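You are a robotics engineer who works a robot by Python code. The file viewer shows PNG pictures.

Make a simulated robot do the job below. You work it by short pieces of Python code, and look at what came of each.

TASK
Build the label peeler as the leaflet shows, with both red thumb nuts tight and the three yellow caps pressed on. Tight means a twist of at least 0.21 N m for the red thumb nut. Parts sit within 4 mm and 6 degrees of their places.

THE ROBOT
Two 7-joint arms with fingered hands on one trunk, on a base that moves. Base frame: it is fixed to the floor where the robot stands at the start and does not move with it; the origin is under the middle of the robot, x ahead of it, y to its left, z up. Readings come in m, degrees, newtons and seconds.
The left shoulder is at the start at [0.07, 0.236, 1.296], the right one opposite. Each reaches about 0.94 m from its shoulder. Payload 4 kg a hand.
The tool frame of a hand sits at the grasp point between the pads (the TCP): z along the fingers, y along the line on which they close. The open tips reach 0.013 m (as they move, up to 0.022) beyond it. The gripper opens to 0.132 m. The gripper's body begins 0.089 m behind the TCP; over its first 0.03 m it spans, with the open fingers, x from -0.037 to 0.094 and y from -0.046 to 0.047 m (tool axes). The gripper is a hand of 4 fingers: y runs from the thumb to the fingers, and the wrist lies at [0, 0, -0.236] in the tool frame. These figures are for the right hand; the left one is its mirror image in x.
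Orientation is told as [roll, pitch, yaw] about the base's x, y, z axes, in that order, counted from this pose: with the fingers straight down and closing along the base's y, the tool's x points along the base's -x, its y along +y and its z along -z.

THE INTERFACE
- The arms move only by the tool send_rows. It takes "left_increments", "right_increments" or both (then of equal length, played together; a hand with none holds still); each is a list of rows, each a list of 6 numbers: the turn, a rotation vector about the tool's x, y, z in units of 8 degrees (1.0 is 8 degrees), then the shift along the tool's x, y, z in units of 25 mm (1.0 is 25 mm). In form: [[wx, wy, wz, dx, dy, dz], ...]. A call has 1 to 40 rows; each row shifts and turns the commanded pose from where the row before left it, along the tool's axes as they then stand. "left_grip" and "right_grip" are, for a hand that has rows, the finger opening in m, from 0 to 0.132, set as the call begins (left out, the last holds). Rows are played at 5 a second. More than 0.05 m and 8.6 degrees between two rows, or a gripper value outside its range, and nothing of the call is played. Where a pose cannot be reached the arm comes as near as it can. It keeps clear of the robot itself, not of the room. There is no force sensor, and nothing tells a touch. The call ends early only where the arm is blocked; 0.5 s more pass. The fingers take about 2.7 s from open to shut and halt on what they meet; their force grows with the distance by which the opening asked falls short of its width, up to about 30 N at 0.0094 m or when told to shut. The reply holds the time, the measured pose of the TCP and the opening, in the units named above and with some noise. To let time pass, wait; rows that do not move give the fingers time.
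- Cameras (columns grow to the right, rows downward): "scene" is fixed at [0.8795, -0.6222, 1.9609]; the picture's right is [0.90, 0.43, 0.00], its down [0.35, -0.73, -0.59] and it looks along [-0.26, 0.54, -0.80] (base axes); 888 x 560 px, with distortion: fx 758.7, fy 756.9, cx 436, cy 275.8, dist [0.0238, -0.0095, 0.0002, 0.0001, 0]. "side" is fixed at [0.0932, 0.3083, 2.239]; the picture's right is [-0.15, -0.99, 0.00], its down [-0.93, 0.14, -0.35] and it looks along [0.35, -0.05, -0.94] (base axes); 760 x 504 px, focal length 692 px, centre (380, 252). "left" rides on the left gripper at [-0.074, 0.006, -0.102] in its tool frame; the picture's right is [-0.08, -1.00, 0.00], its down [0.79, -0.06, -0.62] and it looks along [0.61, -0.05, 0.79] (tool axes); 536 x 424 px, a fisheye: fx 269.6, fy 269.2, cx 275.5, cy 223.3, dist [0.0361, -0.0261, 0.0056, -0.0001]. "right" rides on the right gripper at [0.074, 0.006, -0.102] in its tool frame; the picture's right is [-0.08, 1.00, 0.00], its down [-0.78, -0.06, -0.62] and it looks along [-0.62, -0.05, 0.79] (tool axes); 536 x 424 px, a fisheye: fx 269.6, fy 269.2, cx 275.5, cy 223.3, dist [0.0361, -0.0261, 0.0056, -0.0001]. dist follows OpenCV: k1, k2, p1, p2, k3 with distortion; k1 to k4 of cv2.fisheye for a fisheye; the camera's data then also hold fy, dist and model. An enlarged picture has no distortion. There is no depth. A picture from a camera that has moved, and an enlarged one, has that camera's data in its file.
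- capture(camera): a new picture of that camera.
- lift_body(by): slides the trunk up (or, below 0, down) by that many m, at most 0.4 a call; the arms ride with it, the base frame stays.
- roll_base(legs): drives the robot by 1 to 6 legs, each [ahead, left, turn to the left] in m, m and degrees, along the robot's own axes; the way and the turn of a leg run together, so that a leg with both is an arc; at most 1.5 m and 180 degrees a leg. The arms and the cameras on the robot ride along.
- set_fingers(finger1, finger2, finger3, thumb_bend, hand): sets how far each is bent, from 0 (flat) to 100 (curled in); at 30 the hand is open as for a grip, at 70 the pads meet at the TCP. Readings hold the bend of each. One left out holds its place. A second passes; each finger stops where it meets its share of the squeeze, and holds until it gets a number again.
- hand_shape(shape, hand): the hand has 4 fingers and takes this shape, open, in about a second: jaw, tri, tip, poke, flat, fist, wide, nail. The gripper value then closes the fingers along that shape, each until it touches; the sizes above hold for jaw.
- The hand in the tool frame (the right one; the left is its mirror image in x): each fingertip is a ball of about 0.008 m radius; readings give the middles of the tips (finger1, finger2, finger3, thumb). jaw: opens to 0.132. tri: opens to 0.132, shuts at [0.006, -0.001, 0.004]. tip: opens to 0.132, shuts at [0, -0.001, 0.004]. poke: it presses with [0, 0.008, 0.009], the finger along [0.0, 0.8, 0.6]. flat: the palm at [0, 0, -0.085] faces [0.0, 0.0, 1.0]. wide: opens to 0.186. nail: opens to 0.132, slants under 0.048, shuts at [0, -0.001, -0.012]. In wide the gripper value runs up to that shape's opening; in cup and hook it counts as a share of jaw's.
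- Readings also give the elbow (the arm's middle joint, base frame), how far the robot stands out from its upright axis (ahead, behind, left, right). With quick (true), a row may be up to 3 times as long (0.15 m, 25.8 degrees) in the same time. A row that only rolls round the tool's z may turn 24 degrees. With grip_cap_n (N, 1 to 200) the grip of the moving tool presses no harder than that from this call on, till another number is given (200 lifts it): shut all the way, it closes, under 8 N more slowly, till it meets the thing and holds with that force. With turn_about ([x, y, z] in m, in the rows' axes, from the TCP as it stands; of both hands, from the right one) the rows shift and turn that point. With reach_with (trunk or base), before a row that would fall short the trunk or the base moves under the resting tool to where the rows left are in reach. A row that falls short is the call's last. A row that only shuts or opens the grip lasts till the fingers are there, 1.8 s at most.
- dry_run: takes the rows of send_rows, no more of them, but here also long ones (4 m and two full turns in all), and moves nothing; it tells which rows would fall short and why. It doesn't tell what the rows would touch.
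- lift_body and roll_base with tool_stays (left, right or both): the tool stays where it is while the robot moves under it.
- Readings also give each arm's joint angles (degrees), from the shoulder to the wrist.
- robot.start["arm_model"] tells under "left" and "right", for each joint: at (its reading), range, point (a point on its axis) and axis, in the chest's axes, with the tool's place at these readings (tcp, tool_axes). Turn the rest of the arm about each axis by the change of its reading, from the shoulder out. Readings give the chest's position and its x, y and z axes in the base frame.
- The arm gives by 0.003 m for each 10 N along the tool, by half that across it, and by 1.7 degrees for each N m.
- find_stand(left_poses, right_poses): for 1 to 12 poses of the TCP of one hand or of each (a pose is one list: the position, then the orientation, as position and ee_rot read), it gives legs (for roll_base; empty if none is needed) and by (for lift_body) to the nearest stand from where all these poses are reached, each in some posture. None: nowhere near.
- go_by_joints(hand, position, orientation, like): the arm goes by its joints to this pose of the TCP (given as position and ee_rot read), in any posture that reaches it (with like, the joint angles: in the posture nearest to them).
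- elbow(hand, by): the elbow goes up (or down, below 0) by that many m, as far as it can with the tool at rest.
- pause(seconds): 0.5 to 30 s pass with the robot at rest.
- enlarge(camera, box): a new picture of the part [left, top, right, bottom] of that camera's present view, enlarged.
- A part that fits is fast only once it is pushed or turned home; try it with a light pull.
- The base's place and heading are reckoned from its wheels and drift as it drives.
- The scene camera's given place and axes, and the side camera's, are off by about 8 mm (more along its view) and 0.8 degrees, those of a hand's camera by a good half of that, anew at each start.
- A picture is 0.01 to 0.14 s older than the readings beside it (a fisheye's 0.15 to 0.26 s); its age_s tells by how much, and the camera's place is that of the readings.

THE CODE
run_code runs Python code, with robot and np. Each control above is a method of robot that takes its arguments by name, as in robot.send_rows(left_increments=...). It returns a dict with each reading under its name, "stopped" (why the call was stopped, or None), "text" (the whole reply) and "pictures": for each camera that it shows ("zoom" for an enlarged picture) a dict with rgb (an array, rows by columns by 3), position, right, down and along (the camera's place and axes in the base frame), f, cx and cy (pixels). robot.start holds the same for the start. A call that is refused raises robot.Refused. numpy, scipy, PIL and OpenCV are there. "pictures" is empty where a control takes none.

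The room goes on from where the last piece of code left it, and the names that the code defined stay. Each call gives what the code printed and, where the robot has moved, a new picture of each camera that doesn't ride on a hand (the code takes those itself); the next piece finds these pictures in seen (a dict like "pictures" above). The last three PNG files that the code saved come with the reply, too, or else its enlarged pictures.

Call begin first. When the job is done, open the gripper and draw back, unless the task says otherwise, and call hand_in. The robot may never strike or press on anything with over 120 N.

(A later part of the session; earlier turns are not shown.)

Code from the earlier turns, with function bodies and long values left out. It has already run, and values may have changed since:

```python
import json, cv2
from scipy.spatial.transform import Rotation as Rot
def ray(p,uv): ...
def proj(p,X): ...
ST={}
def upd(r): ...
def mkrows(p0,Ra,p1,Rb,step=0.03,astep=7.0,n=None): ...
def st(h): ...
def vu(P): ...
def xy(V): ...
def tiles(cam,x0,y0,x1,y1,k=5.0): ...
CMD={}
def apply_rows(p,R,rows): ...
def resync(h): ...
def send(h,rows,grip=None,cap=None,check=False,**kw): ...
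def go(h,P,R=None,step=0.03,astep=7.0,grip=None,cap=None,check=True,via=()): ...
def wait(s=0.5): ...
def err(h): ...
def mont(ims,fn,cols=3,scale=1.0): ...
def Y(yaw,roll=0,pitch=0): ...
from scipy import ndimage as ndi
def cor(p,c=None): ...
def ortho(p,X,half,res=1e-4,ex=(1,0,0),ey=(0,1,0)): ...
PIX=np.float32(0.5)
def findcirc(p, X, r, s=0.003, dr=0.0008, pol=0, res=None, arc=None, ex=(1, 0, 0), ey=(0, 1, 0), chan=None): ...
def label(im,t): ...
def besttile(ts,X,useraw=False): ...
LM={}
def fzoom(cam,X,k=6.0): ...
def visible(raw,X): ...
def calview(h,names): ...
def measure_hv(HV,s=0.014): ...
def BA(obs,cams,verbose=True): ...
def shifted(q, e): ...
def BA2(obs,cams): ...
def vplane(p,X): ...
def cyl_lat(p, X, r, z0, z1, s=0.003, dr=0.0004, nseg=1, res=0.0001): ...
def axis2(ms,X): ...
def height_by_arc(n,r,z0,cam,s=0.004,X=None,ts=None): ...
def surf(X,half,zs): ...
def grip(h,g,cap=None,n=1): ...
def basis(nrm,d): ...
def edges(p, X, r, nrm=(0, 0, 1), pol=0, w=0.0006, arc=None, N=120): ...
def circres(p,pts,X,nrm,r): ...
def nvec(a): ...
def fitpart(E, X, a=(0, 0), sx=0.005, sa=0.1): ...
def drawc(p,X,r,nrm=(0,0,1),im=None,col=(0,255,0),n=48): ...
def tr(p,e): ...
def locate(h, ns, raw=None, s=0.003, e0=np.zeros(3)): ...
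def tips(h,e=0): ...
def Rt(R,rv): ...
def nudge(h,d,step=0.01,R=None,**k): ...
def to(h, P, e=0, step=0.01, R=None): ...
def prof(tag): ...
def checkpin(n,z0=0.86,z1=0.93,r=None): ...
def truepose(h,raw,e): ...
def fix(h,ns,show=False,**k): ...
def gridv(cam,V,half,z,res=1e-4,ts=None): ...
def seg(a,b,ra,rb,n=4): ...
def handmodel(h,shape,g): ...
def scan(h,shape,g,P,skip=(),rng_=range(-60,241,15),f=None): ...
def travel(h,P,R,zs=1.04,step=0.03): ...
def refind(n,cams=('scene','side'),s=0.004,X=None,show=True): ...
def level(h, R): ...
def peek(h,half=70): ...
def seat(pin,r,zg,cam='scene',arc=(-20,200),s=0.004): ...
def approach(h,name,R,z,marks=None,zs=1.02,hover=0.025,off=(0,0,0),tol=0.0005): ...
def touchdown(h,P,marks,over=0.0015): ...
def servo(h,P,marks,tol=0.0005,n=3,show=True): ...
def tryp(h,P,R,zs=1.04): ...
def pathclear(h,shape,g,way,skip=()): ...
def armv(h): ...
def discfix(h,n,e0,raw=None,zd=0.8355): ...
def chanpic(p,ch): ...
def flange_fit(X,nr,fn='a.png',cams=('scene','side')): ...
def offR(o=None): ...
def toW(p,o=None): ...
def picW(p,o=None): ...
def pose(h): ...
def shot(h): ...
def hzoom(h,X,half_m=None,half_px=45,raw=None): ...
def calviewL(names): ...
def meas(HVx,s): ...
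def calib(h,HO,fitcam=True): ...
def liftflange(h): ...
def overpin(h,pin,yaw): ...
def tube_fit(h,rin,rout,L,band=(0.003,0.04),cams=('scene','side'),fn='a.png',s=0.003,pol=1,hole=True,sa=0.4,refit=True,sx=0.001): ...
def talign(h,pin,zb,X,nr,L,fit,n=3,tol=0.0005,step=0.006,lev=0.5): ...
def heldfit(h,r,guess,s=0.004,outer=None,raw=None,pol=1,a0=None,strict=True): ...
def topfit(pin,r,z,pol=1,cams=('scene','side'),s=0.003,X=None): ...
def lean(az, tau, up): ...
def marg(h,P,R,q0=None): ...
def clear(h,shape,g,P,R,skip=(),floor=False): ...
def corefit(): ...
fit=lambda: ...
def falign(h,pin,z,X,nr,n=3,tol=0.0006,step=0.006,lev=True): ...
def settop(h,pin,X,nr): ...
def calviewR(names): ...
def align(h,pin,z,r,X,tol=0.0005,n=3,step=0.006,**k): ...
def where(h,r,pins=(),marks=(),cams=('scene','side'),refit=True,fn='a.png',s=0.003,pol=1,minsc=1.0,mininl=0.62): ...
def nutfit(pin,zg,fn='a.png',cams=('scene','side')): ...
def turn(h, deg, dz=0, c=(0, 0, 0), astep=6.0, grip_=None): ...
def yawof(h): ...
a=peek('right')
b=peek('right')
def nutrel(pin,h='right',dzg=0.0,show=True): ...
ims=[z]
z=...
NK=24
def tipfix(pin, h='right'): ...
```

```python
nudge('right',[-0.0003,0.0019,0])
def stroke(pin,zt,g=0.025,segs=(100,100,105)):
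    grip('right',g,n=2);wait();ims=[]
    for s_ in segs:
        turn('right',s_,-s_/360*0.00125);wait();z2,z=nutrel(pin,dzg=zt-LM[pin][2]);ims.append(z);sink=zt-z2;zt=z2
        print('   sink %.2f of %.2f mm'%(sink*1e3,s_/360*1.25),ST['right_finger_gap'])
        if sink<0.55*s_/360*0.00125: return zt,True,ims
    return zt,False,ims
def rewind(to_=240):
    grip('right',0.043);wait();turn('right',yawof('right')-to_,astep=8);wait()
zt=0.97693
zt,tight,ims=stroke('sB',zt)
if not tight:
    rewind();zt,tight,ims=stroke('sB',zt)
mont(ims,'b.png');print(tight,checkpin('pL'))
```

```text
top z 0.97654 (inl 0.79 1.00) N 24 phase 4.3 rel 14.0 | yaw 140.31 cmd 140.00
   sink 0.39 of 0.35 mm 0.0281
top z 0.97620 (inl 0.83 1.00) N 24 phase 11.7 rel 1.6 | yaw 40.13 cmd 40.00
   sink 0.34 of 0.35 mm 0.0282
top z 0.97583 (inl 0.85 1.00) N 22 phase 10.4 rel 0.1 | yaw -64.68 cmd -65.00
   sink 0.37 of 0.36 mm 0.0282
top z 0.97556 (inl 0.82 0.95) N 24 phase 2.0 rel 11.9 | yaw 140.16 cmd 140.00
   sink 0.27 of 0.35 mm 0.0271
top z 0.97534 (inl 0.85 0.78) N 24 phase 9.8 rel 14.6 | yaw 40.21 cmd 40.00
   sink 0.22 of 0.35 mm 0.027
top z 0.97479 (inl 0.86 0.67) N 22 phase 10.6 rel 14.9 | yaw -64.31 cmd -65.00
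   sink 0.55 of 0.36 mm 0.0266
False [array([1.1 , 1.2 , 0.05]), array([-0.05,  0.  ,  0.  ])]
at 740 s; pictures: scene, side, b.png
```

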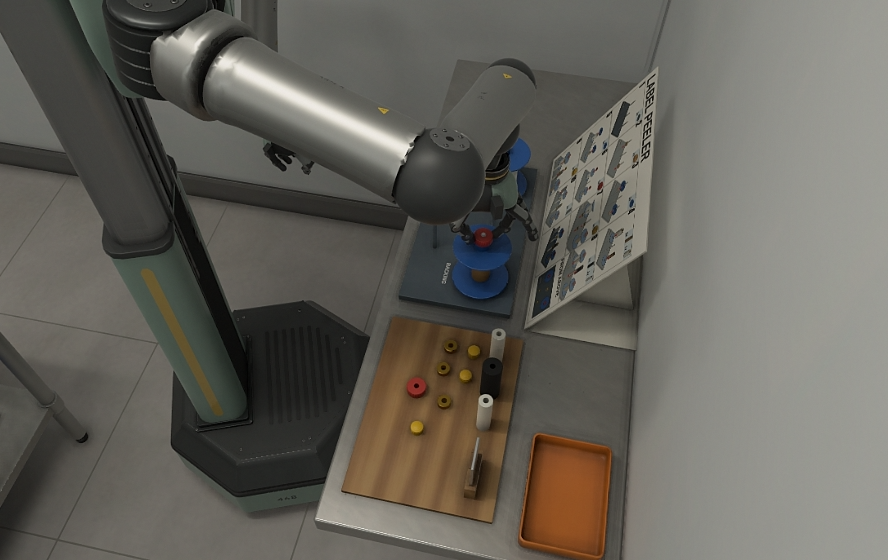

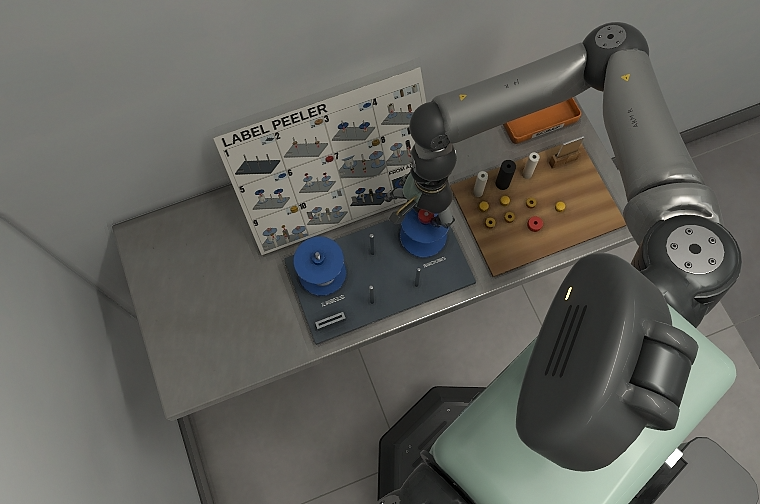

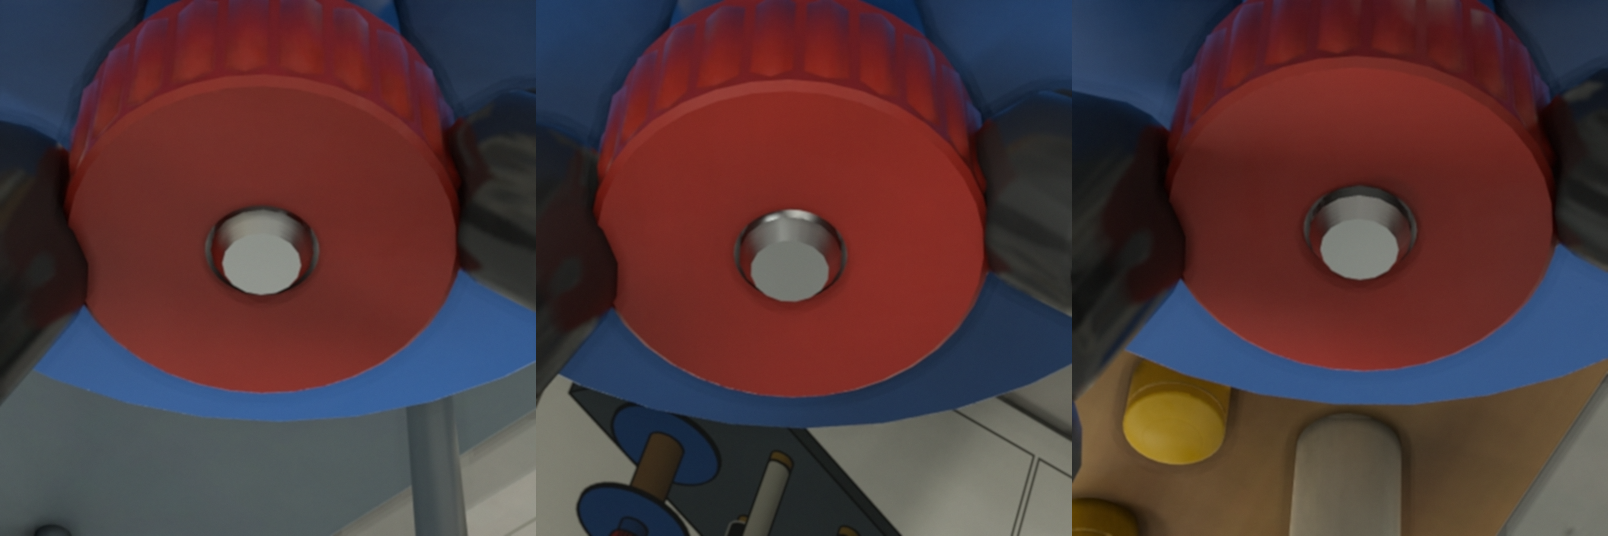

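```python
import inspect
print(checkpin('sB',0.962-0.1,0.87) if False else '')
rewind()
zt,tight,ims=stroke('sB',zt)
print(zt,tight,yawof('right'))
mont([z['rgb'] for z in ims],'a.png',cols=3,scale=0.6)
```

```text
top z 0.97486 (inl 0.81 0.73) N 24 phase 1.3 rel 11.0 | yaw 140.29 cmd 140.00
   sink -0.07 of 0.35 mm 0.0285
0.9748556864814113 True 140.00000000000162
at 758 s; pictures: scene, side, a.png
```

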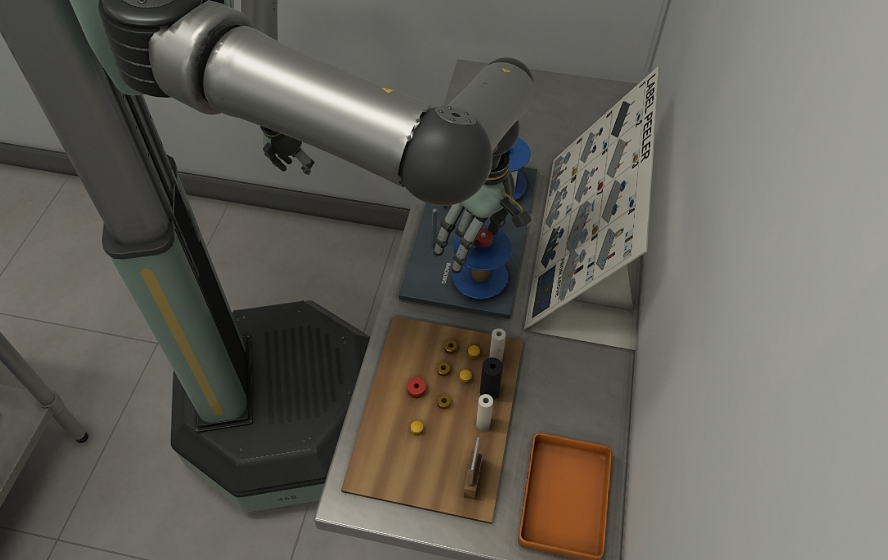

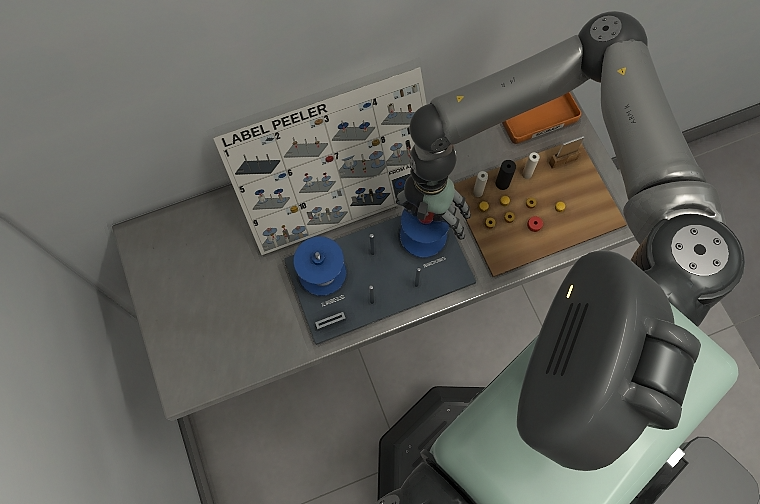

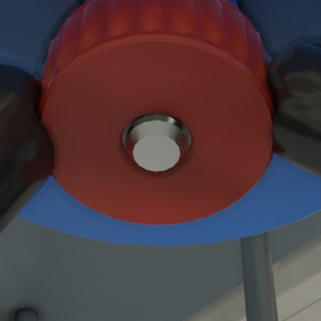

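```python
ims=[]
for i in range(4):
    turn('right',7,-7/360*0.00125);wait();z2,z=nutrel('sB',dzg=zt-LM['sB'][2]);ims.append(z['rgb'])
mont(ims,'a.png',cols=2,scale=1)
```

```text
top z 0.97397 (inl 0.82 0.75) N 23 phase 9.0 rel 10.6 | yaw 133.42 cmd 133.00
top z 0.97473 (inl 0.81 0.68) N 24 phase 1.7 rel 10.3 | yaw 126.48 cmd 126.00
top z 0.97388 (inl 0.79 0.80) N 24 phase 10.0 rel 10.4 | yaw 119.67 cmd 119.00
top z 0.97390 (inl 0.78 0.78) N 23 phase 3.2 rel 10.6 | yaw 112.57 cmd 112.00
at 762 s; pictures: scene, side, a.png
```

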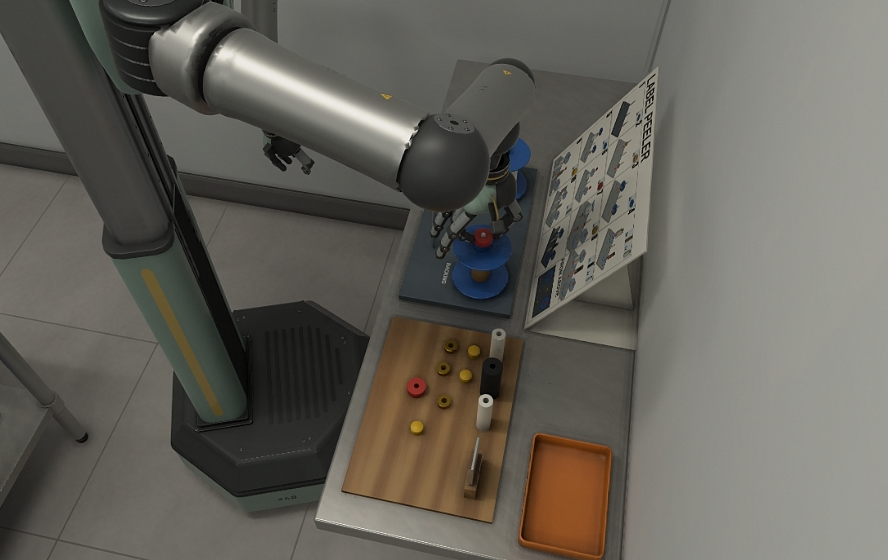

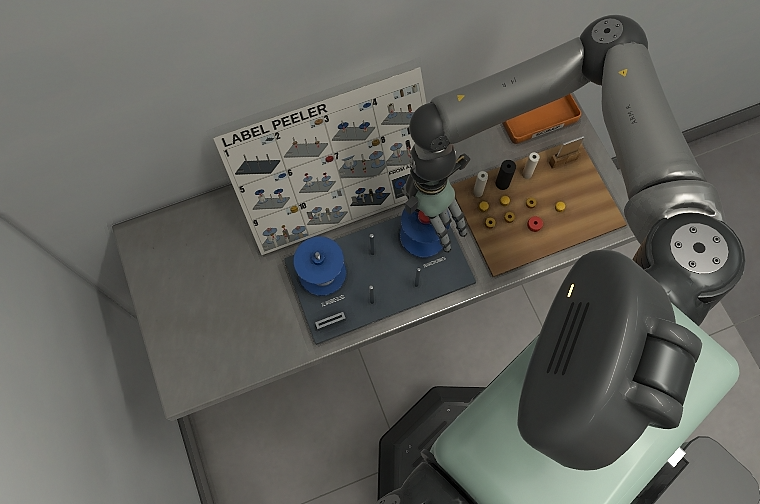

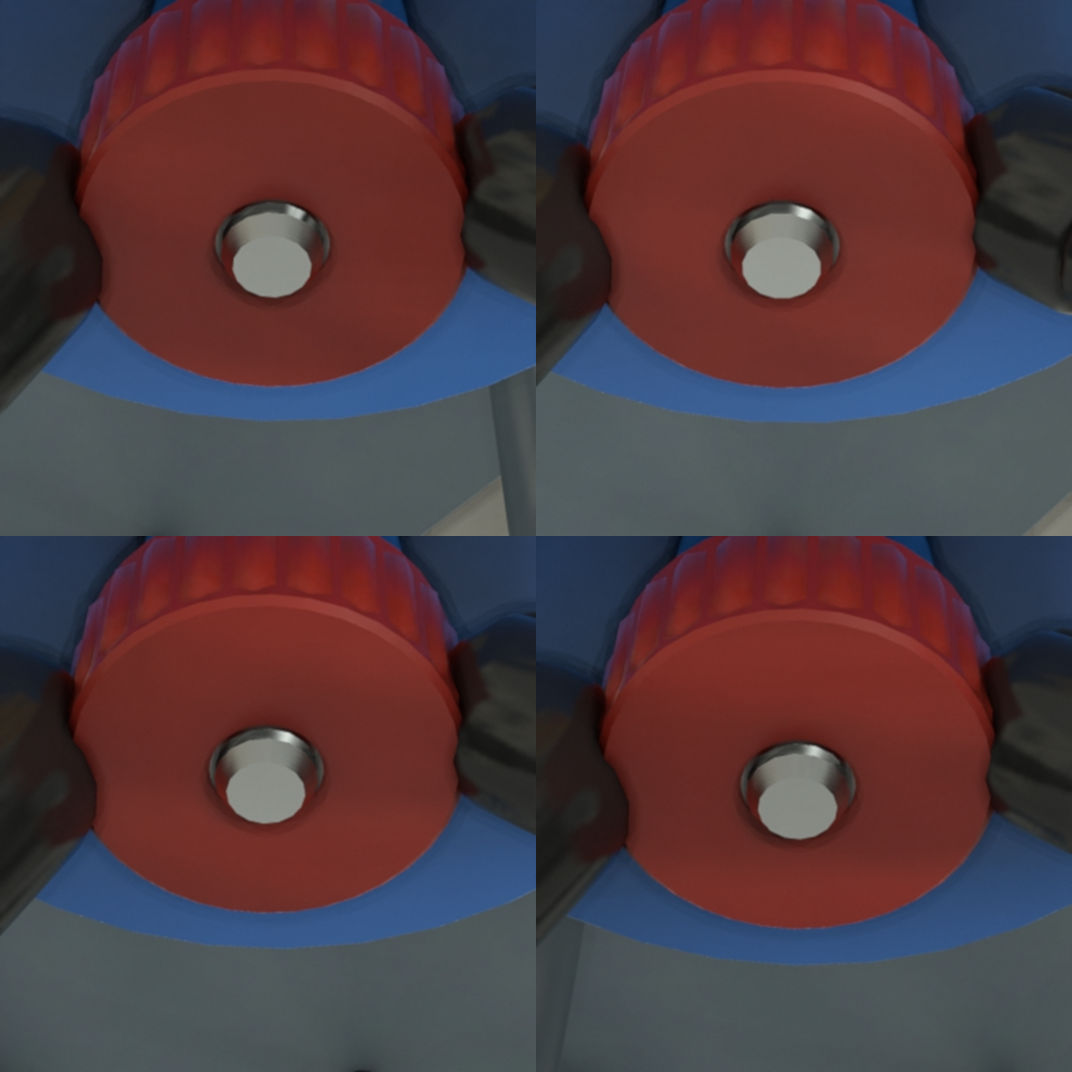

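```python
def nutph(pin,zt,h='right',show=True):
    raw=shot(h);z=cor(hzoom(h,LM[pin],raw=raw));T=LM[pin].copy()
    o2=findcirc(z,T,0.00295,s=0.004,dr=0.0002,pol=-1,chan=(0,.5,.5));z=tr(z,T-o2['X'])
    ex,d=vplane(z,T);Xg=np.r_[T[:2],zt]
    # far rim of nut top
    o=findcirc(z,Xg,0.0158,s=0.002,dr=0.0002,ex=ex,ey=-d,arc=(225,315),res=1e-4,pol=-1,chan=(1,-.5,-.5))
    a0=np.arctan2(-d[1],-d[0]);an=a0+np.radians(np.linspace(-45,45,181));zs=zt-np.linspace(0.003,0.010,20)
    W=np.array([[[T[0]+.0158*np.cos(a),T[1]+.0158*np.sin(a),zz] for a in an] for zz in zs]);uv=proj(z,W.reshape(-1,3)).reshape(20,-1,2).astype(np.float32)-PIX
    f=cv2.remap(z['rgb'].astype(np.float32).sum(2),uv[...,0],uv[...,1],cv2.INTER_LINEAR).mean(0);f=(f-ndi.gaussian_filter1d(f,20))*np.hanning(181)
    N=24;ph=np.degrees(-np.angle((f*np.exp(-1j*N*an)).sum()))/N
    P,R=truepose(h,raw,0);yaw=np.degrees(np.arctan2(*(-R[:2,0])[::-1]))-13
    # far rim height: radial profile along view direction
    zz=zt+np.linspace(-0.004,0.004,161);prof=0
    for a in a0+np.pi+np.radians(np.linspace(-20,20,21)):
        uv=(proj(z,np.c_[np.full(161,T[0]+.0158*np.cos(a)),np.full(161,T[1]+.0158*np.sin(a)),zz]).astype(np.float32)-PIX)[None]
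        c=cv2.remap(z['rgb'].astype(np.float32),uv[...,0],uv[...,1],cv2.INTER_LINEAR)[0];prof=prof+c[:,0]-c[:,2]
    zf=zz[np.argmin(np.gradient(ndi.gaussian_filter1d(prof,2)))]
    rel=(ph-yaw)%15
    if show:print('rim z %.5f phase %.1f rel %.1f | yaw %.2f cmd %.2f lag %.2f gap %.4f'%(zf,ph%15,rel,yaw,yawof(h),yaw-yawof(h),ST['right_finger_gap']))
    return zf,rel,z
zt=0.9741
zf,rel0,z=nutph('sB',zt)
while yawof('right')>-45:
    turn('right',22,-22/360*0.00125);wait();zt-=22/360*0.00125
    zf,rel,z=nutph('sB',zt)
    dl=(rel-rel0+7.5)%15-7.5;rel0=rel
    if abs(dl)>2.0: print('lag',dl);break
mont([z['rgb']],'a.png',cols=1,scale=1)
```

```text
rim z 0.97365 phase 3.3 rel 10.7 | yaw 112.57 cmd 112.00 lag 0.57 gap 0.0282
rim z 0.97342 phase 10.6 rel 10.2 | yaw 90.37 cmd 90.00 lag 0.37 gap 0.0269
rim z 0.97355 phase 5.6 rel 11.8 | yaw 68.71 cmd 68.00 lag 0.71 gap 0.0270
rim z 0.97327 phase 14.7 rel 13.4 | yaw 46.32 cmd 46.00 lag 0.32 gap 0.0270
rim z 0.97324 phase 9.1 rel 14.7 | yaw 24.41 cmd 24.00 lag 0.41 gap 0.0277
rim z 0.97317 phase 2.4 rel 0.0 | yaw 2.34 cmd 2.00 lag 0.34 gap 0.0273
rim z 0.97294 phase 9.9 rel 14.5 | yaw -19.64 cmd -20.00 lag 0.36 gap 0.0278
rim z 0.97297 phase 1.8 rel 13.3 | yaw -41.51 cmd -42.00 lag 0.49 gap 0.0278
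rim z 0.97309 phase 9.2 rel 12.6 | yaw -63.38 cmd -64.00 lag 0.62 gap 0.0265
at 776 s; pictures: scene, side, a.png
```

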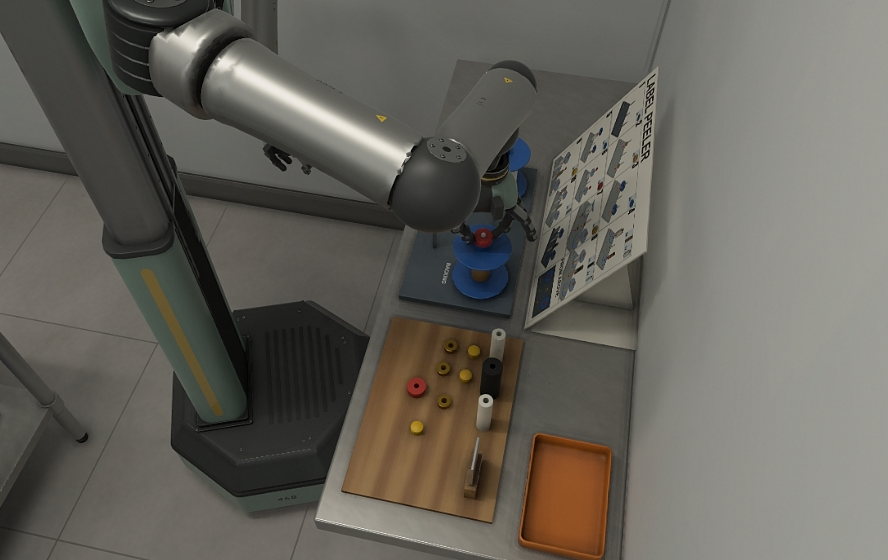

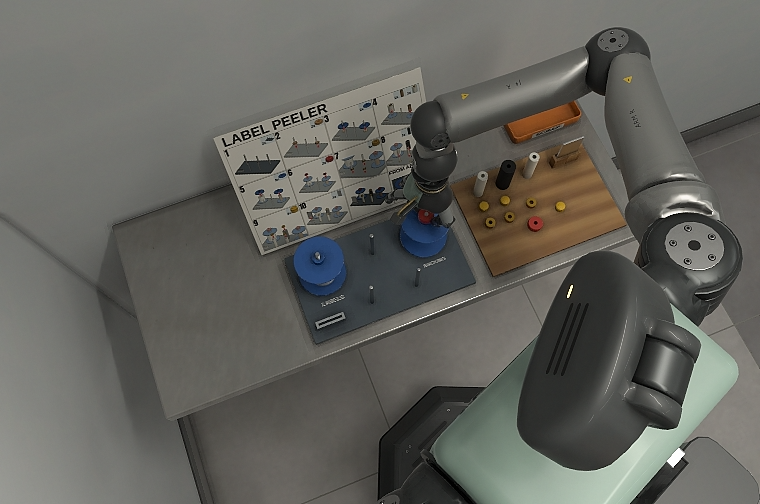

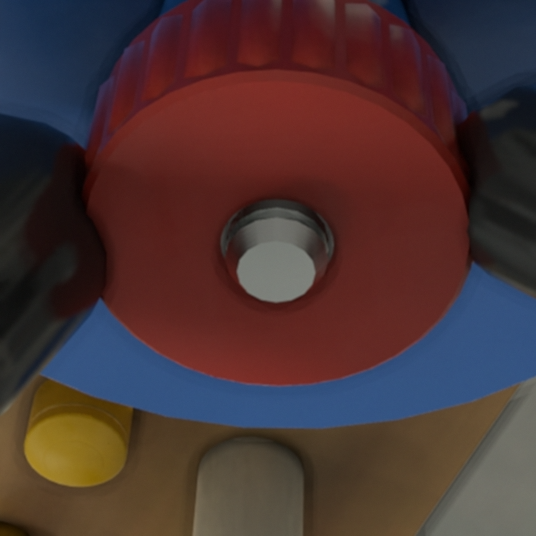

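```python
def stroke2(pin,zt,g=0.025,step=22,thr=3.0,end=-45):
    grip('right',g,n=2);wait()
    zf,rel0,z=nutph(pin,zt)
    while yawof('right')>end:
        turn('right',step,-step/360*0.00125);wait();zt-=step/360*0.00125
        zf,rel,z=nutph(pin,zt)
        dl=(rel-rel0+7.5)%15-7.5;rel0=rel
        if abs(dl)>thr: print('lag',dl);return zt,True,z
    return zt,False,z
rewind()
zt,tight,z=stroke2('sB',0.9733)
mont([z['rgb']],'a.png',cols=1,scale=1)
```

```text
rim z 0.97300 phase 10.3 rel 10.1 | yaw -119.82 cmd 240.00 lag -359.82 gap 0.0280
rim z 0.97302 phase 4.5 rel 11.4 | yaw -141.89 cmd 218.00 lag -359.89 gap 0.0277
rim z 0.97285 phase 12.6 rel 10.9 | yaw -163.28 cmd 196.00 lag -359.28 gap 0.0277
rim z 0.97277 phase 5.0 rel 10.6 | yaw -185.59 cmd 174.00 lag -359.59 gap 0.0275
rim z 0.97264 phase 13.6 rel 11.4 | yaw 152.19 cmd 152.00 lag 0.19 gap 0.0277
rim z 0.97267 phase 7.0 rel 11.3 | yaw 130.62 cmd 130.00 lag 0.62 gap 0.0273
rim z 0.97254 phase 0.3 rel 11.7 | yaw 108.53 cmd 108.00 lag 0.53 gap 0.0274
rim z 0.97247 phase 7.1 rel 10.8 | yaw 86.25 cmd 86.00 lag 0.25 gap 0.0273
rim z 0.97229 phase 2.0 rel 12.7 | yaw 64.31 cmd 64.00 lag 0.31 gap 0.0273
rim z 0.97226 phase 12.0 rel 14.5 | yaw 42.46 cmd 42.00 lag 0.46 gap 0.0269
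rim z 0.97229 phase 5.6 rel 0.3 | yaw 20.25 cmd 20.00 lag 0.25 gap 0.0268
rim z 0.97216 phase 0.2 rel 1.5 | yaw -1.39 cmd -2.00 lag 0.61 gap 0.0268
rim z 0.97213 phase 8.6 rel 2.1 | yaw -23.54 cmd -24.00 lag 0.46 gap 0.0268
rim z 0.97201 phase 0.3 rel 1.0 | yaw -45.72 cmd -46.00 lag 0.28 gap 0.0268
at 810 s; pictures: scene, side, a.png
```

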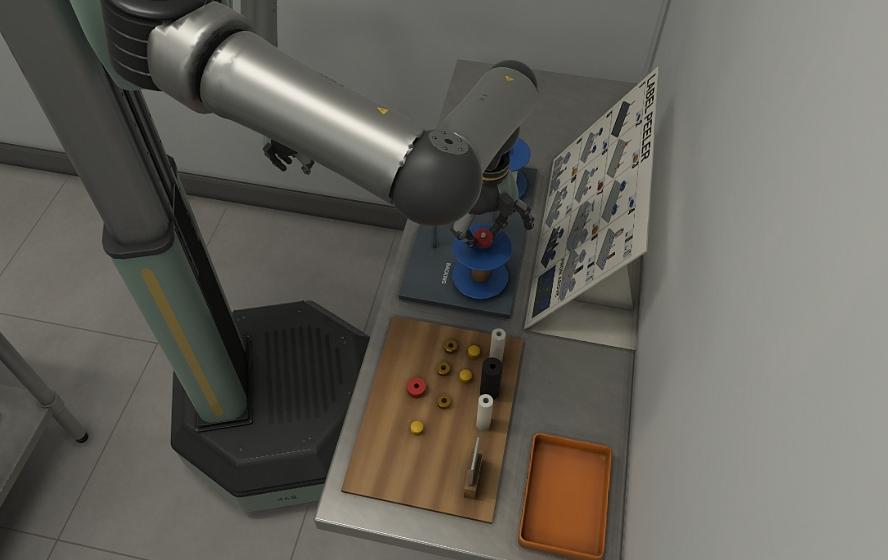

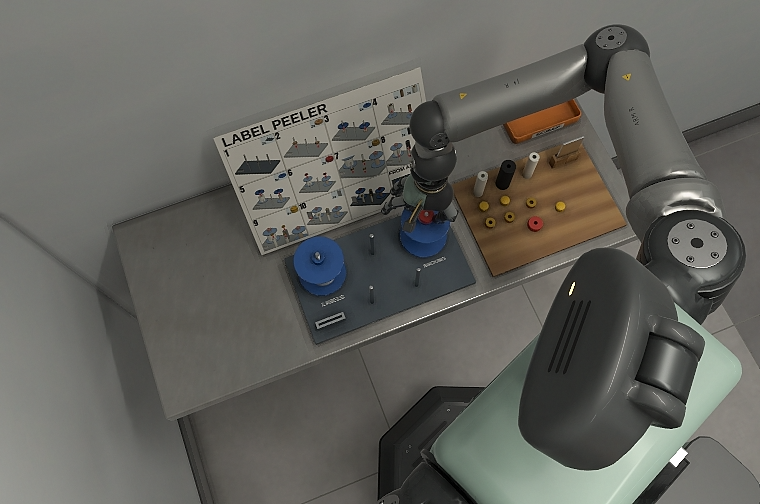

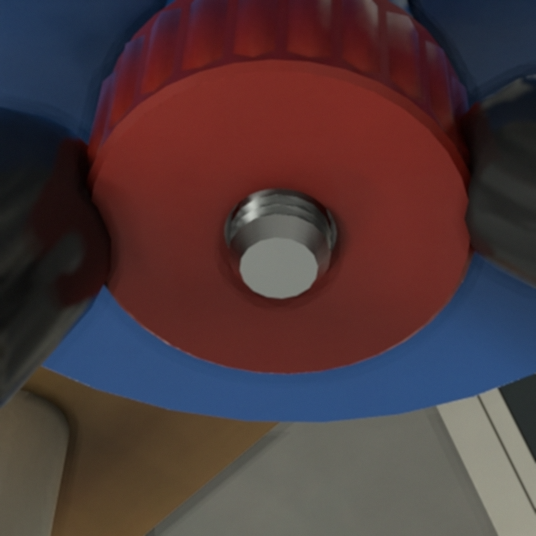

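```python
rewind()
zt,tight,z=stroke2('sB',zt)
print(zt,tight)
mont([z['rgb']],'a.png',cols=1,scale=1)
```

```text
rim z 0.97201 phase 14.9 rel 14.5 | yaw -119.65 cmd 240.00 lag -359.65 gap 0.0269
rim z 0.97198 phase 6.8 rel 13.2 | yaw -141.44 cmd 218.00 lag -359.44 gap 0.0274
rim z 0.97180 phase 1.6 rel 0.3 | yaw -163.74 cmd 196.00 lag -359.74 gap 0.0270
rim z 0.97193 phase 11.4 rel 2.2 | yaw -185.75 cmd 174.00 lag -359.75 gap 0.0271
rim z 0.97170 phase 7.6 rel 5.2 | yaw 152.45 cmd 152.00 lag 0.45 gap 0.0270
lag 3.0095344779182085
0.9720013888888899 True
at 830 s; pictures: scene, side, a.png
```

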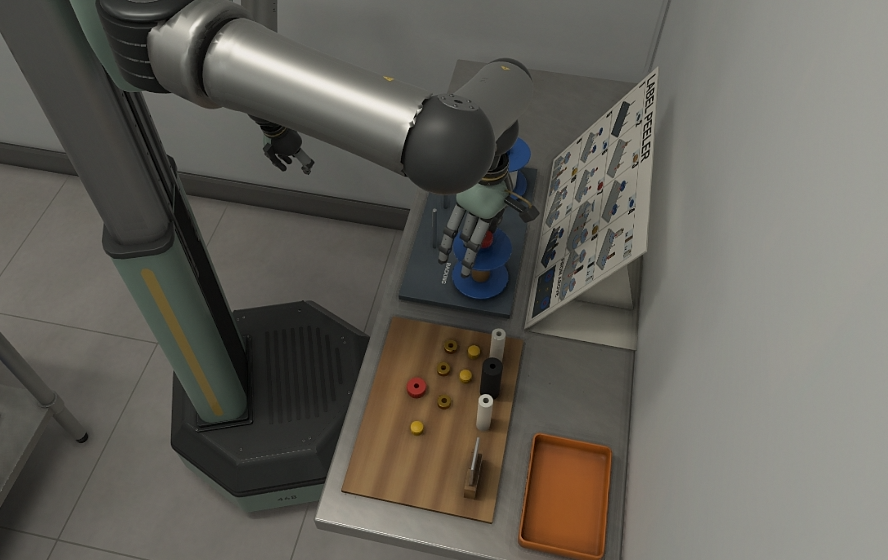

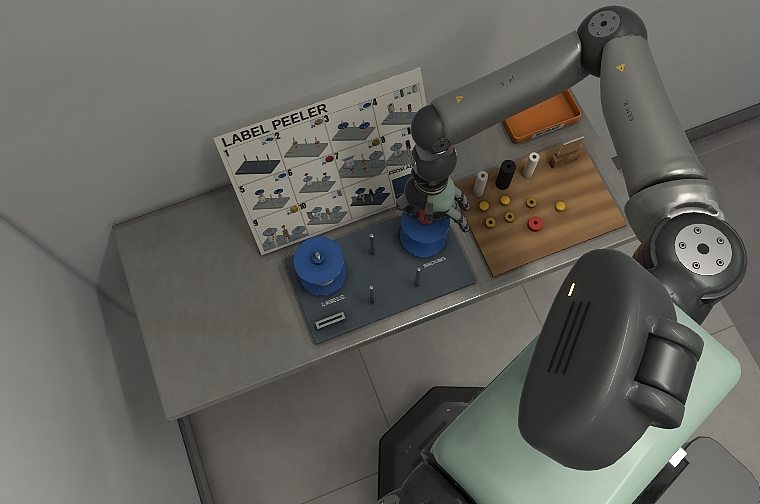

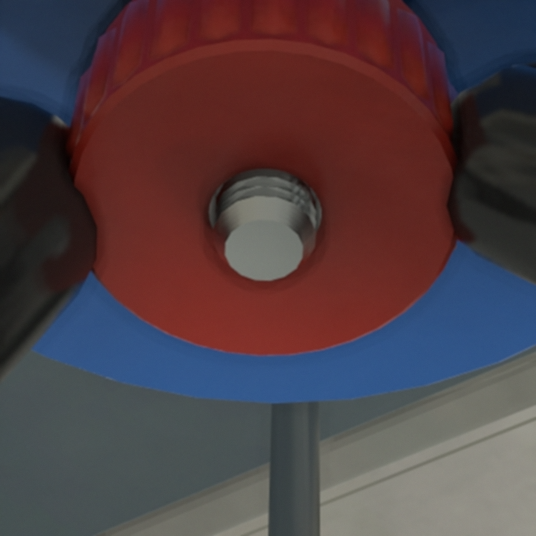

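```python
def creep(pin,zt,n=8,step=6,stop=None):
    zf,rel0,z=nutph(pin,zt,show=False);cum=0;nut=0
    for i in range(n):
        turn('right',step,0);wait()
        zf,rel,z=nutph(pin,zt,show=False);dl=(rel-rel0+5)%15-5;rel0=rel;cum+=dl;nut+=step-dl
        yw=[];
        P,R=pose('right');yaw=np.degrees(np.arctan2(*(-R[:2,0])[::-1]))-13
        print('cmd %.0f  lagstep %.1f cum %.1f nut turned %.1f rim %.5f wrist lag %.2f gap %.4f'%(yawof('right'),dl,cum,nut,zf,(yaw-yawof('right')+180)%360-180,ST['right_finger_gap']))
        if stop and cum>stop: break
    return z
z=creep('sB',zt,n=10,stop=15)
print(checkpin('sL',0.965,0.972,r=0.004) if False else checkpin('pL'),checkpin('pR'))
mont([z['rgb']],'a.png',cols=1,scale=1)
```

```text
cmd 146  lagstep 1.3 cum 1.3 nut turned 4.7 rim 0.97175 wrist lag 0.37 gap 0.0271
cmd 140  lagstep 0.9 cum 2.3 nut turned 9.7 rim 0.97165 wrist lag 0.57 gap 0.0271
cmd 134  lagstep 4.7 cum 7.0 nut turned 11.0 rim 0.97170 wrist lag 0.27 gap 0.0270
cmd 128  lagstep 5.9 cum 12.9 nut turned 11.1 rim 0.97170 wrist lag 0.37 gap 0.0272
cmd 122  lagstep 5.5 cum 18.3 nut turned 11.7 rim 0.97180 wrist lag 0.47 gap 0.0268
[array([ 0.35, -0.05,  0.5 ]), array([-0.05, -0.05, -0.05])] [array([ 2.9, -2.4, -3. ]), array([0.  , 0.05, 0.05])]
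at 836 s; pictures: scene, side, a.png
```

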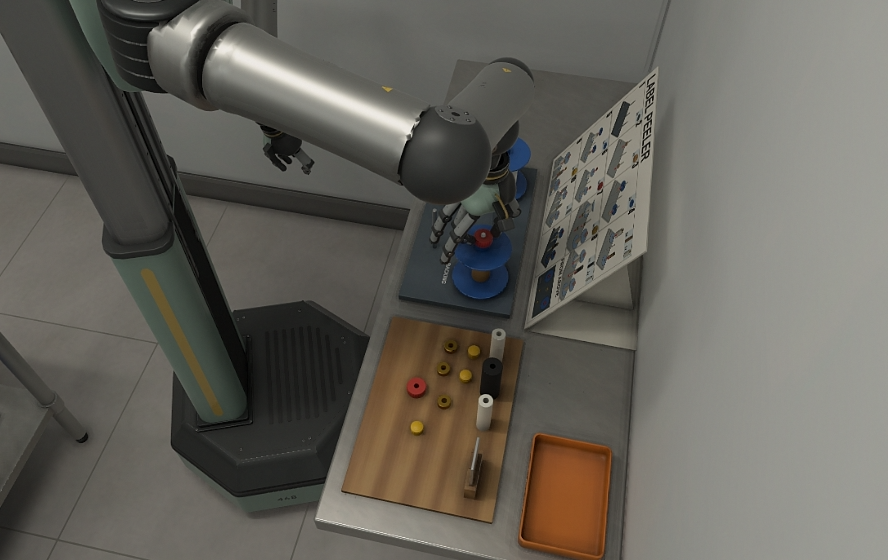

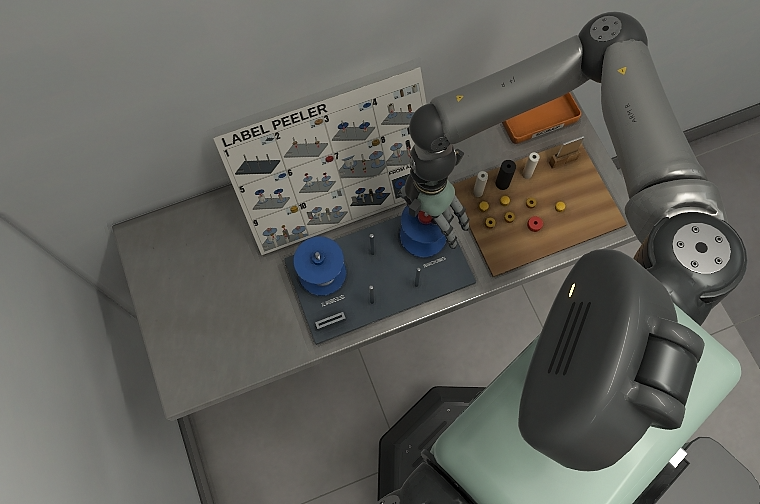

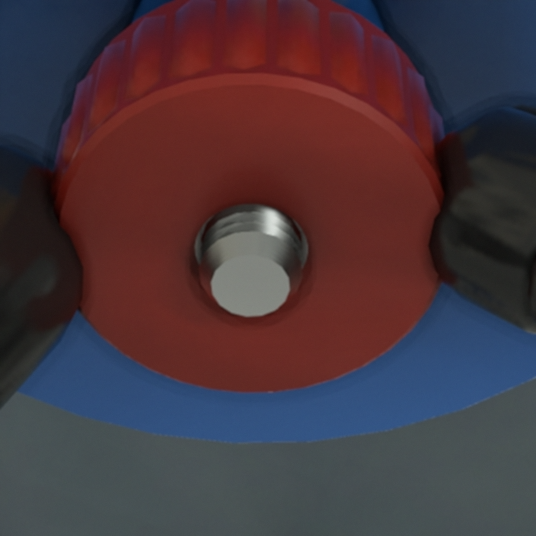

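```python
def ylag(n=12):
    v=[];j=[]
    for i in range(n):
        r=upd(robot.pause(seconds=0.5));P,R=pose('right');yaw=np.degrees(np.arctan2(*(-R[:2,0])[::-1]))-13;v.append((yaw-yawof('right')+180)%360-180)
    return np.mean(v),np.std(v)/np.sqrt(n)
print([k for k in ST.keys()])
print('lag light',ylag(6))
grip('right',0.043);wait();print('lag open',ylag(6))
grip('right',0.018,n=3);wait();print('lag hard',ylag(6),ST['right_finger_gap'])
z=creep('sB',zt,n=10,stop=14)
print('lag end',ylag(6))
print(checkpin('pL'),checkpin('pR'))
mont([z['rgb']],'a.png',cols=1,scale=1)
```

```text
['stopped', 't', 'left_position', 'left_ee_rot', 'left_finger_gap', 'left_shape', 'left_bend', 'left_fingertips', 'left_joint angles', 'left_elbow', 'right_position', 'right_ee_rot', 'right_finger_gap', 'right_shape', 'right_bend', 'right_fingertips', 'right_joint angles', 'right_elbow', 'trunk travel left (down, up)', 'robot x, y, heading', 'stands out', 'chest position', 'chest axes', 'arm_model', "left joints allow a turn about the tool's z of", "right joints allow a turn about the tool's z of"]
lag light (np.float64(0.4745963653218155), np.float64(0.0))
lag open (np.float64(0.37459636532182117), np.float64(0.0))
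lag hard (np.float64(0.2745963653218553), np.float64(0.0)) 0.0279
cmd 116  lagstep 3.0 cum 3.0 nut turned 3.0 rim 0.97180 wrist lag 0.57 gap 0.0280
cmd 110  lagstep 0.7 cum 3.7 nut turned 8.3 rim 0.97165 wrist lag 0.57 gap 0.0280
cmd 104  lagstep 1.0 cum 4.7 nut turned 13.3 rim 0.97180 wrist lag 0.57 gap 0.0280
cmd 98  lagstep 0.1 cum 4.8 nut turned 19.2 rim 0.97165 wrist lag 0.57 gap 0.0280
cmd 92  lagstep 0.3 cum 5.2 nut turned 24.8 rim 0.97170 wrist lag 0.67 gap 0.0280
cmd 86  lagstep -0.3 cum 4.9 nut turned 31.1 rim 0.97155 wrist lag 0.67 gap 0.0279
cmd 80  lagstep -0.2 cum 4.7 nut turned 37.3 rim 0.97170 wrist lag 0.57 gap 0.0279
cmd 74  lagstep 1.7 cum 6.4 nut turned 41.6 rim 0.97180 wrist lag 0.57 gap 0.0279
cmd 68  lagstep 0.7 cum 7.1 nut turned 46.9 rim 0.97190 wrist lag 0.77 gap 0.0279
cmd 62  lagstep 0.7 cum 7.9 nut turned 52.1 rim 0.97180 wrist lag 0.77 gap 0.0279
lag end (np.float64(0.6912630319891804), np.float64(0.015214515486253752))
[array([-2.6 , -2.65, -1.75]), array([-0.05, -0.05, -0.05])] [array([0.35, 0.1 , 0.05]), array([0.05, 0.05, 0.  ])]
at 863 s; pictures: scene, side, a.png
```

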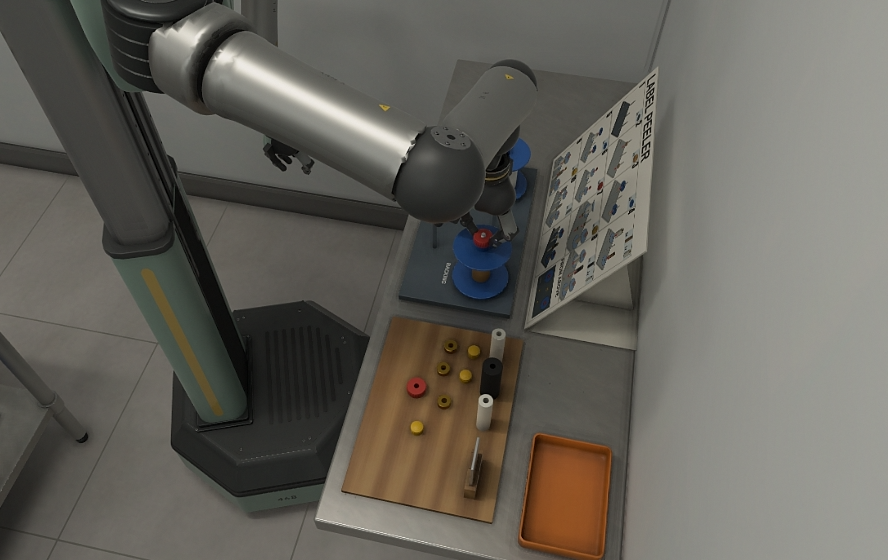

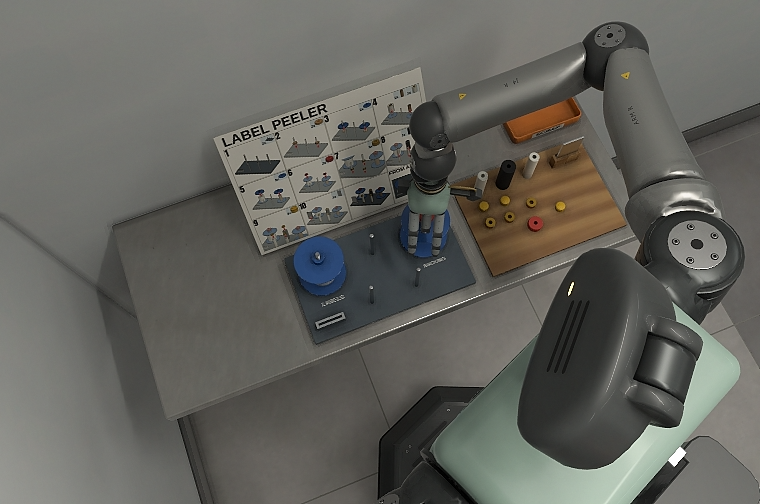

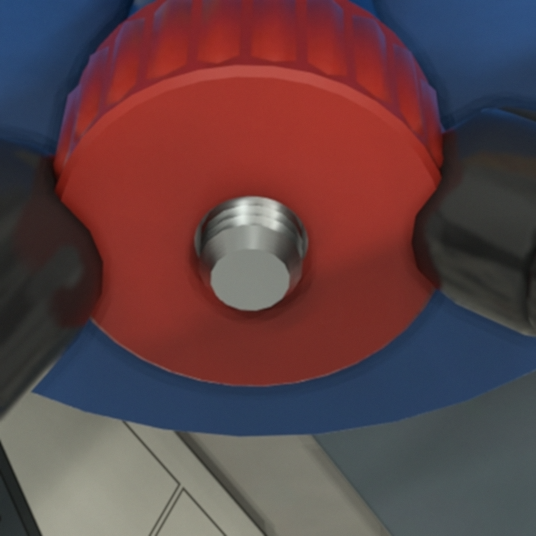

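```python
z=creep('sB',zt,n=10,stop=12)
print('lag end',ylag(3))
print(checkpin('pL'),checkpin('pR'))
mont([z['rgb']],'a.png',cols=1,scale=1)
```

```text
cmd 56  lagstep 3.3 cum 3.3 nut turned 2.7 rim 0.97170 wrist lag 0.87 gap 0.0275
cmd 50  lagstep 1.0 cum 4.3 nut turned 7.7 rim 0.97175 wrist lag 0.87 gap 0.0275
cmd 44  lagstep 0.8 cum 5.1 nut turned 12.9 rim 0.97170 wrist lag 0.97 gap 0.0275
cmd 38  lagstep 1.6 cum 6.8 nut turned 17.2 rim 0.97160 wrist lag 0.87 gap 0.0275
cmd 32  lagstep 0.5 cum 7.3 nut turned 22.7 rim 0.97155 wrist lag 0.87 gap 0.0275
cmd 26  lagstep 1.9 cum 9.2 nut turned 26.8 rim 0.97160 wrist lag 0.97 gap 0.0275
cmd 20  lagstep 5.2 cum 14.4 nut turned 27.6 rim 0.97165 wrist lag 0.37 gap 0.0274
lag end (np.float64(0.2745963653229353), np.float64(0.0))
[array([-0.05, -2.8 , -0.35]), array([-0.05, -0.05, -0.05])] [array([1.25, 0.1 , 0.  ]), array([0.  , 0.05, 0.  ])]
at 872 s; pictures: scene, side, a.png
```

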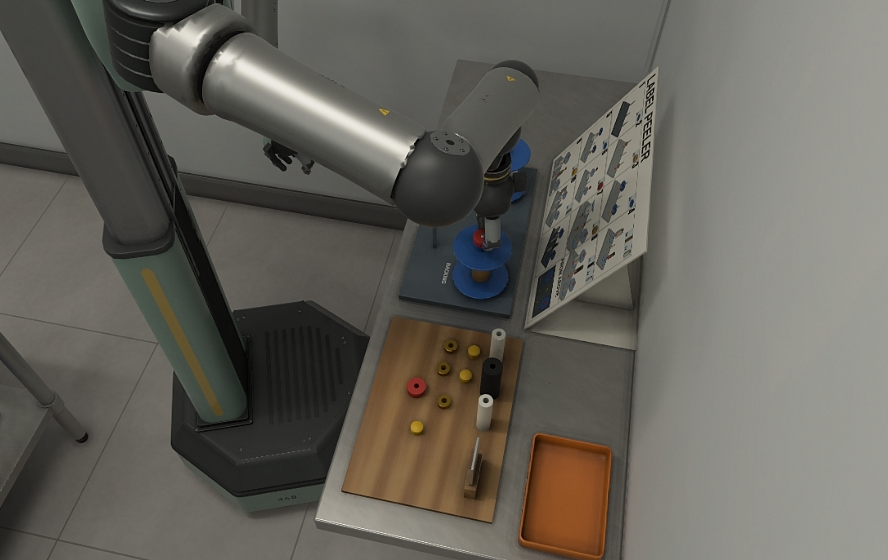

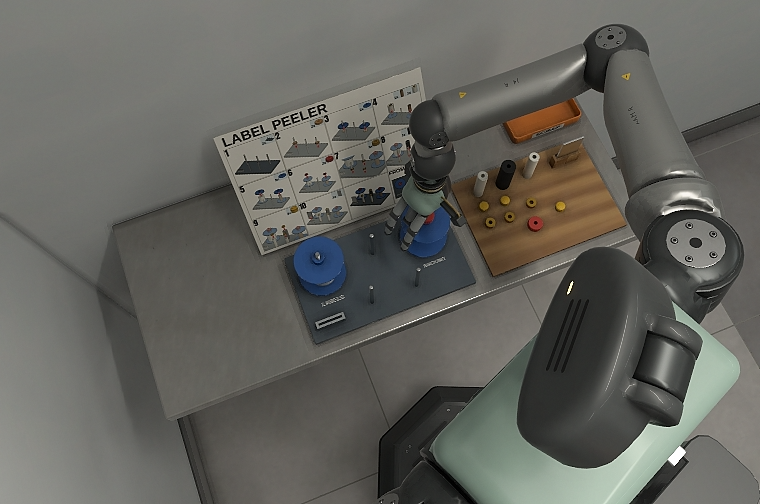

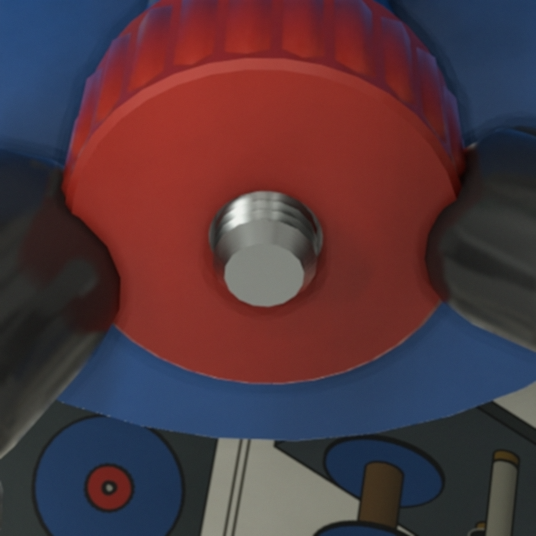

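```python
def wl():
    P,R=pose('right');yaw=np.degrees(np.arctan2(*(-R[:2,0])[::-1]))-13;return (yaw-yawof('right')+180)%360-180
rewind(130)
base=[]
for i in range(7):
    turn('right',6,0);wait();base.append(wl())
print(np.round(base,2))
rewind(130)
print(nutph('sB',zt)[:2])
grip('right',0.018,n=3);wait()
z=creep('sB',zt,n=7,stop=20)
print(checkpin('pL'),checkpin('pR'))
mont([z['rgb']],'a.png',cols=1,scale=1)
```

```text
[0.27 0.37 0.47 0.37 0.47 0.57 0.37]
rim z 0.97145 phase 2.1 rel 7.0 | yaw 130.16 cmd 130.00 lag 0.16 gap 0.0423
(np.float64(0.9714513888888898), np.float64(6.954190717780818))
cmd 124  lagstep 4.3 cum 4.3 nut turned 1.7 rim 0.97180 wrist lag 0.77 gap 0.0279
cmd 118  lagstep 5.7 cum 10.0 nut turned 2.0 rim 0.97160 wrist lag 1.07 gap 0.0279
cmd 112  lagstep 7.5 cum 17.5 nut turned 0.5 rim 0.97165 wrist lag 0.47 gap 0.0278
cmd 106  lagstep 5.5 cum 23.0 nut turned 1.0 rim 0.97170 wrist lag 0.97 gap 0.0272
[array([ 2.3, -1.3,  0.8]), array([-0.05, -0.05, -0.05])] [array([ 0.05, -0.05,  0.64]), array([0.  , 0.05, 0.05])]
at 896 s; pictures: scene, side, a.png
```

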